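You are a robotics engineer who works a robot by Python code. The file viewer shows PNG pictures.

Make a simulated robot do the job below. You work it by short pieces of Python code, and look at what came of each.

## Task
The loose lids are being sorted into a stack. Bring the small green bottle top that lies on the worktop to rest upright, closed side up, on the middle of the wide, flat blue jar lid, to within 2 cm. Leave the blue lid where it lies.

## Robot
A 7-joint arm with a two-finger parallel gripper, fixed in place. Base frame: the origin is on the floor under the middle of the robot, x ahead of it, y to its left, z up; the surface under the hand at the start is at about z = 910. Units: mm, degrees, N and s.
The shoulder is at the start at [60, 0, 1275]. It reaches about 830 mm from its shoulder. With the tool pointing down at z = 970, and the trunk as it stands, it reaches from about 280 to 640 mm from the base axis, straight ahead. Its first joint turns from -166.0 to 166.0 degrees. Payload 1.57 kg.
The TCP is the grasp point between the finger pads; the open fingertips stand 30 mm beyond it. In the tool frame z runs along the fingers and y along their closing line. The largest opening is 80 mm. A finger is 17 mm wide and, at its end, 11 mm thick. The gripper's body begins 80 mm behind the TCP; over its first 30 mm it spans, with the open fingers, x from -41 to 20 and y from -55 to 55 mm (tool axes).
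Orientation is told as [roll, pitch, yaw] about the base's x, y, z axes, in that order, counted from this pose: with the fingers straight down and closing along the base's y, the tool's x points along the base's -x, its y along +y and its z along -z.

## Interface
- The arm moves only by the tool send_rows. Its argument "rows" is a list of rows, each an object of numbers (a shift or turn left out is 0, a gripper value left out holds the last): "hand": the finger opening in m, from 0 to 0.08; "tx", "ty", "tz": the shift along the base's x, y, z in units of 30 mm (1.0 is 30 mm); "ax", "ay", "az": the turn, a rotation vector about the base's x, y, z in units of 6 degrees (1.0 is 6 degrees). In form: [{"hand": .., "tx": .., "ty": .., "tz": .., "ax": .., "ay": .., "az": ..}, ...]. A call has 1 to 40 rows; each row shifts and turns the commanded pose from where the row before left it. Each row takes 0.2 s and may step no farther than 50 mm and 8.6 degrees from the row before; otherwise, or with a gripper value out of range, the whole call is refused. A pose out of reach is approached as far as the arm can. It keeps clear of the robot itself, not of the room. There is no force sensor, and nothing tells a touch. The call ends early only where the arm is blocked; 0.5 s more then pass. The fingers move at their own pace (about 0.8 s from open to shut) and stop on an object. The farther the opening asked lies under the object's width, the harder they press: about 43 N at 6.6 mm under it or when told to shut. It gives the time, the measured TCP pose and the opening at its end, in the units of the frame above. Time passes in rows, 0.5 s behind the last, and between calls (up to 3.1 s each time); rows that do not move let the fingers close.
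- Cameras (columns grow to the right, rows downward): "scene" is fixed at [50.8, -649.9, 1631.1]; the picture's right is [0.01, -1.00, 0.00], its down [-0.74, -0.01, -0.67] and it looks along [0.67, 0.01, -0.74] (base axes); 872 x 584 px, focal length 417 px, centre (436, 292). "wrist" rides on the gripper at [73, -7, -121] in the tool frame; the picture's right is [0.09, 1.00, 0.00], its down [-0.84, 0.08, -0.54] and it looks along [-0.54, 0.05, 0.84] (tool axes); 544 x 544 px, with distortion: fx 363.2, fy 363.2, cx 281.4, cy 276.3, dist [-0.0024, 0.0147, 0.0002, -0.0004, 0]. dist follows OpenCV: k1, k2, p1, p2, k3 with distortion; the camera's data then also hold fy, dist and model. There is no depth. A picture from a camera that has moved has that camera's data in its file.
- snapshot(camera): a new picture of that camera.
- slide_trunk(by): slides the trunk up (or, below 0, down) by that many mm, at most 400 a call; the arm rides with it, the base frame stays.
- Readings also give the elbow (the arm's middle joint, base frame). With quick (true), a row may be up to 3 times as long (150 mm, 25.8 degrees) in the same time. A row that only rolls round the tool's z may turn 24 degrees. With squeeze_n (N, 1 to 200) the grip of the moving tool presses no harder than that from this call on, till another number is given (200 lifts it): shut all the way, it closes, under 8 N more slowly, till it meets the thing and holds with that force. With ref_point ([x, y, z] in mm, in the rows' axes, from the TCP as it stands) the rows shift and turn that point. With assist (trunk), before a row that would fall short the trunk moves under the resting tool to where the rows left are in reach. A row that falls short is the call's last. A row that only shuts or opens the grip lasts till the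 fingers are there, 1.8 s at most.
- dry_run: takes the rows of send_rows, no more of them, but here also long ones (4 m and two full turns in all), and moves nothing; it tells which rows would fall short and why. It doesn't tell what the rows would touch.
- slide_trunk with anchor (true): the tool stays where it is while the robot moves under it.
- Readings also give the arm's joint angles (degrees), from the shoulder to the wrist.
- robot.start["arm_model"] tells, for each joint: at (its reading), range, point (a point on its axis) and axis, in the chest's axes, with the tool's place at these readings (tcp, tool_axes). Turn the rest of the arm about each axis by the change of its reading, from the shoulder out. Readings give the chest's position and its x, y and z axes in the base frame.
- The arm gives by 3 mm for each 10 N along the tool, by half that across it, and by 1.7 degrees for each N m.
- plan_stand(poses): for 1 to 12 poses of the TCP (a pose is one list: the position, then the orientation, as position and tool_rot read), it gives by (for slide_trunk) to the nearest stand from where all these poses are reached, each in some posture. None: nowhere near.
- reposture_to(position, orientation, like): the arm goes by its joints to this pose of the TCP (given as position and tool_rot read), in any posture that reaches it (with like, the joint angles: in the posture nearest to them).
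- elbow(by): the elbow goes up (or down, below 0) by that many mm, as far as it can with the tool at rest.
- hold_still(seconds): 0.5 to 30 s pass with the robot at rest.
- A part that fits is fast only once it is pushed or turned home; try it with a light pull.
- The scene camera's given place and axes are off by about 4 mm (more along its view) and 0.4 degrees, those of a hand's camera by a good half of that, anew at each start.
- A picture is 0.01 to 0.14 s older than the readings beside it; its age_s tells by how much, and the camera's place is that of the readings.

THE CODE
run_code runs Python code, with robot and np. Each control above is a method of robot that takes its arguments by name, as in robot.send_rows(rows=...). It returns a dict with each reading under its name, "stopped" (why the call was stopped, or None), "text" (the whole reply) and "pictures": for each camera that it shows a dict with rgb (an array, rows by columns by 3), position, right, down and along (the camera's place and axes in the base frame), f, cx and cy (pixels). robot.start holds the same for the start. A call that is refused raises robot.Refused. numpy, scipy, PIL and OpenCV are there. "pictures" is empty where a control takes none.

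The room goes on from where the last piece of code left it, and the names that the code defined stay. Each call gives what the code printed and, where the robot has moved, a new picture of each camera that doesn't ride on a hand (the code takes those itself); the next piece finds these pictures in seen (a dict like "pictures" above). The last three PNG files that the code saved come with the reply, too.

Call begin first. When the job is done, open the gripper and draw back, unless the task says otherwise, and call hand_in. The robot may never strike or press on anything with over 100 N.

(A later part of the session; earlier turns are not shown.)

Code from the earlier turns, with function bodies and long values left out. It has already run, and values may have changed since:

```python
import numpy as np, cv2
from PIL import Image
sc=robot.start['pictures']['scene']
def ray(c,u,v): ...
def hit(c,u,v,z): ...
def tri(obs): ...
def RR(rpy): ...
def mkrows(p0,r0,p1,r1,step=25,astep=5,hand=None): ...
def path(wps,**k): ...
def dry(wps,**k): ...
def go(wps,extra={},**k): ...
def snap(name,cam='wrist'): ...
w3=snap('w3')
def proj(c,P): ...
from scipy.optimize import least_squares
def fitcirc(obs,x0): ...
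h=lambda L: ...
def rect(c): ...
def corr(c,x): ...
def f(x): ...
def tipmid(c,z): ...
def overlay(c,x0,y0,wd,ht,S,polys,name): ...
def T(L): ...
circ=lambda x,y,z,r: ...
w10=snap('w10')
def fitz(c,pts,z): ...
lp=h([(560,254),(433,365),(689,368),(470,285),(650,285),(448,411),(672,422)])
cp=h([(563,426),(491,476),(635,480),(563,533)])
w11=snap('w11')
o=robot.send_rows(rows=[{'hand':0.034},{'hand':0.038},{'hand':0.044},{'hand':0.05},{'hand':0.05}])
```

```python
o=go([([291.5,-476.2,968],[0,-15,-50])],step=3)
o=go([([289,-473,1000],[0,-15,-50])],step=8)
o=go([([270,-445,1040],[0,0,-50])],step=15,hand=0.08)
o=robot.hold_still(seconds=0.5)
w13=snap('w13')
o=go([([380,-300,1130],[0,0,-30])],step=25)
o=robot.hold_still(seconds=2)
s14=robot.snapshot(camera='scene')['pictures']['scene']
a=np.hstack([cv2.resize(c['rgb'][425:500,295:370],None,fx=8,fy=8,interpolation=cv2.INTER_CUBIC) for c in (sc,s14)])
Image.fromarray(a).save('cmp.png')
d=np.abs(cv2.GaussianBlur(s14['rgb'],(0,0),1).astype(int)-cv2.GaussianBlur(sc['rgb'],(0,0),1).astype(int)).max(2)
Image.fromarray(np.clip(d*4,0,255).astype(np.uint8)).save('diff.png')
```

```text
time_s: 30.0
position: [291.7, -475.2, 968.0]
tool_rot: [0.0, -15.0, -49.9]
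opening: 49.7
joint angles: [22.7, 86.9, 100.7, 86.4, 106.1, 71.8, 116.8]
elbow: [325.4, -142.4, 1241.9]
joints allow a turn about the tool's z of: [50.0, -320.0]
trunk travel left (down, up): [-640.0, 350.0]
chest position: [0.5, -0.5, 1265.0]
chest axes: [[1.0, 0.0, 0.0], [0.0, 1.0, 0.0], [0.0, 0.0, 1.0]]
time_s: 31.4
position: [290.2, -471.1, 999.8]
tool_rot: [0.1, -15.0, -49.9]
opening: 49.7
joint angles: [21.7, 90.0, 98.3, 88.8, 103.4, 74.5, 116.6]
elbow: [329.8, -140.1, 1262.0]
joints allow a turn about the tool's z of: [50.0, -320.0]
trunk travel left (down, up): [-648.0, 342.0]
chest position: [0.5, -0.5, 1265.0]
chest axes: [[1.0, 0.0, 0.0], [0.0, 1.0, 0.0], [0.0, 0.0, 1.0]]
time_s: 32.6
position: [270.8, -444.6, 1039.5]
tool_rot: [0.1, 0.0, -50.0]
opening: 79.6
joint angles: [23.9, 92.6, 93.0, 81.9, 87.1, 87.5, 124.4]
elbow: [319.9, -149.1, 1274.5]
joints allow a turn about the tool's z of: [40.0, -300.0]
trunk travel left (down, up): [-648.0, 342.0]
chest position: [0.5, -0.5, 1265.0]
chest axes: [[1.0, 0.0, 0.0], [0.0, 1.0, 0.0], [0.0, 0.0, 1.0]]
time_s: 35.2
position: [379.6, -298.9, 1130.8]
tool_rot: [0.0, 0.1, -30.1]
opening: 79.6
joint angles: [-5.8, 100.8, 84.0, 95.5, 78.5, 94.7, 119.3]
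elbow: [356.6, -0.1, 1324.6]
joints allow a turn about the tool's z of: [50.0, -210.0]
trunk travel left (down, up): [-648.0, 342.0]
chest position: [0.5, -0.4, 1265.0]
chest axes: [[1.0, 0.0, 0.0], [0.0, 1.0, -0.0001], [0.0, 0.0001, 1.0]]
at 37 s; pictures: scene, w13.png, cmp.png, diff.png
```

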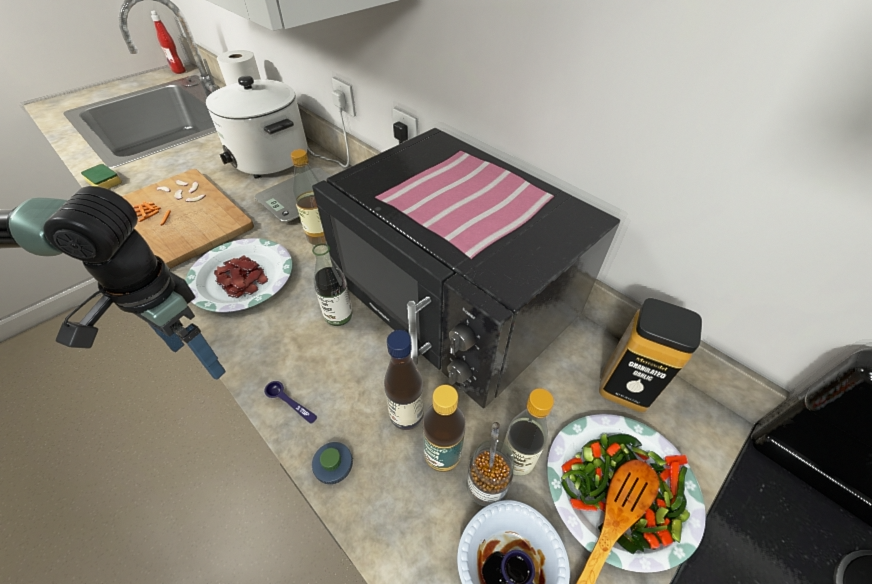

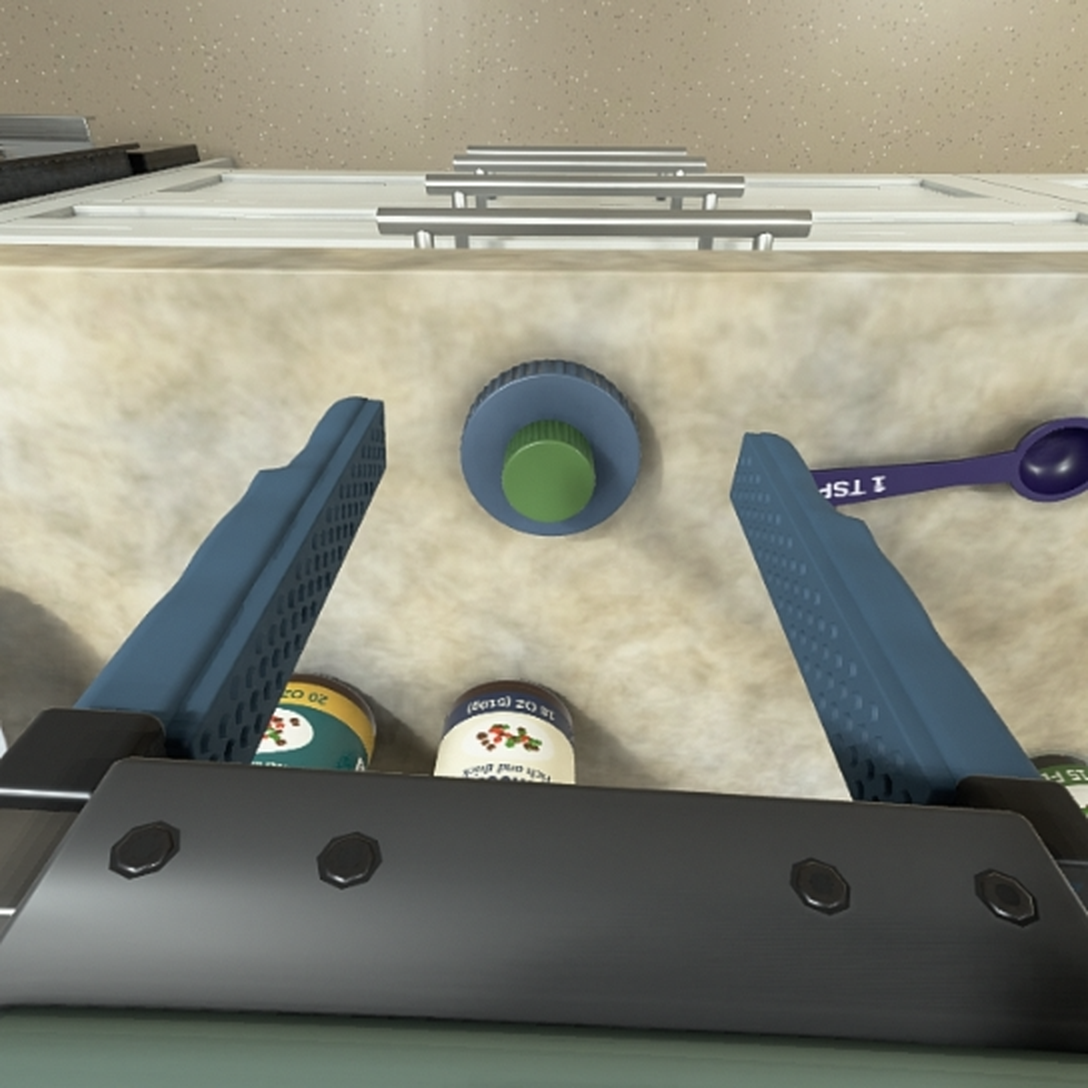

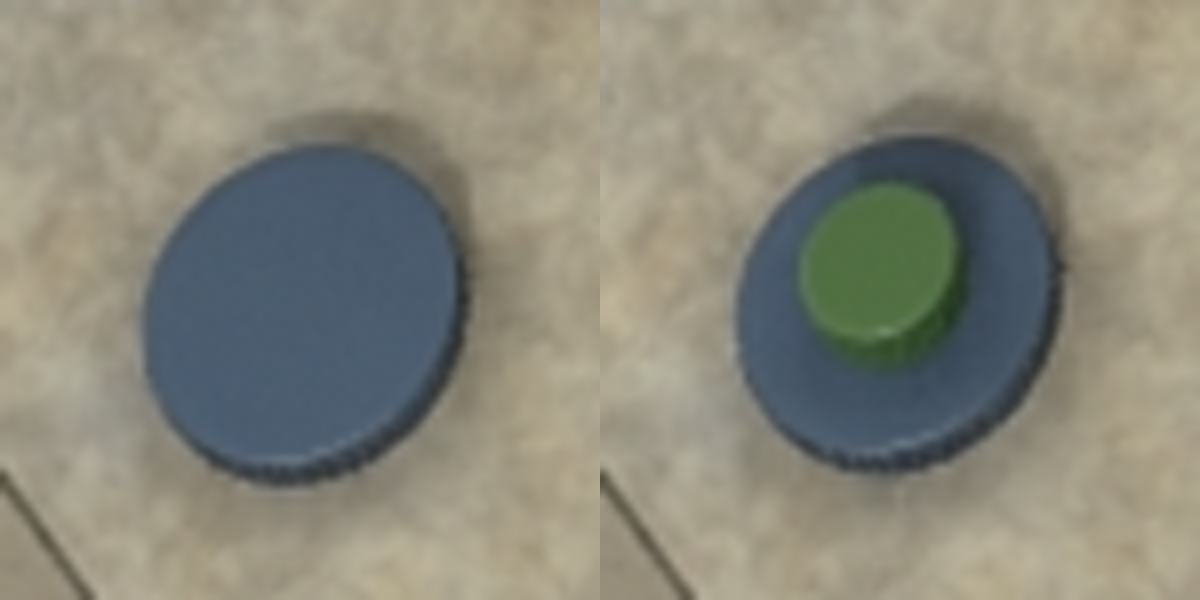

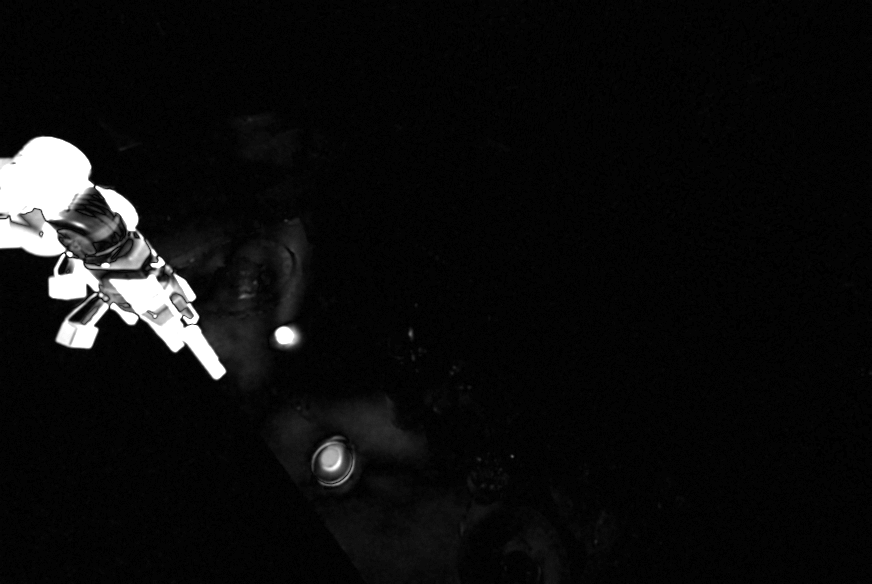

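```python
L=fitz(w13,h([(550,374),(461,452),(639,456),(551,535)]),923)
C=fitz(w13,h([(549,439),(502,480),(595,482),(549,522)]),940)
print(L,C,'offset',np.hypot(*(L[:2]-C[:2])))
px=lambda u,v:(295+u/8,425+v/8)
print('lid shift',hit(sc,*px(295,292),923)-hit(sc,*px(301,303),923))
print('scene offset',hit(sc,*px(279,260),940)-hit(sc,*px(295,292),923))
```

```text
[ 295.5 -477.6   31.8] [ 295.4 -477.9   15.8] offset 0.31622776601680197
lid shift [2.23765425 1.65996399 0.        ]
scene offset [ 0.35101597  0.19050099 17.        ]
at 37 s; pictures: none, as the robot has not moved
```

Request:
hand_in()

```text
Handed in.
```

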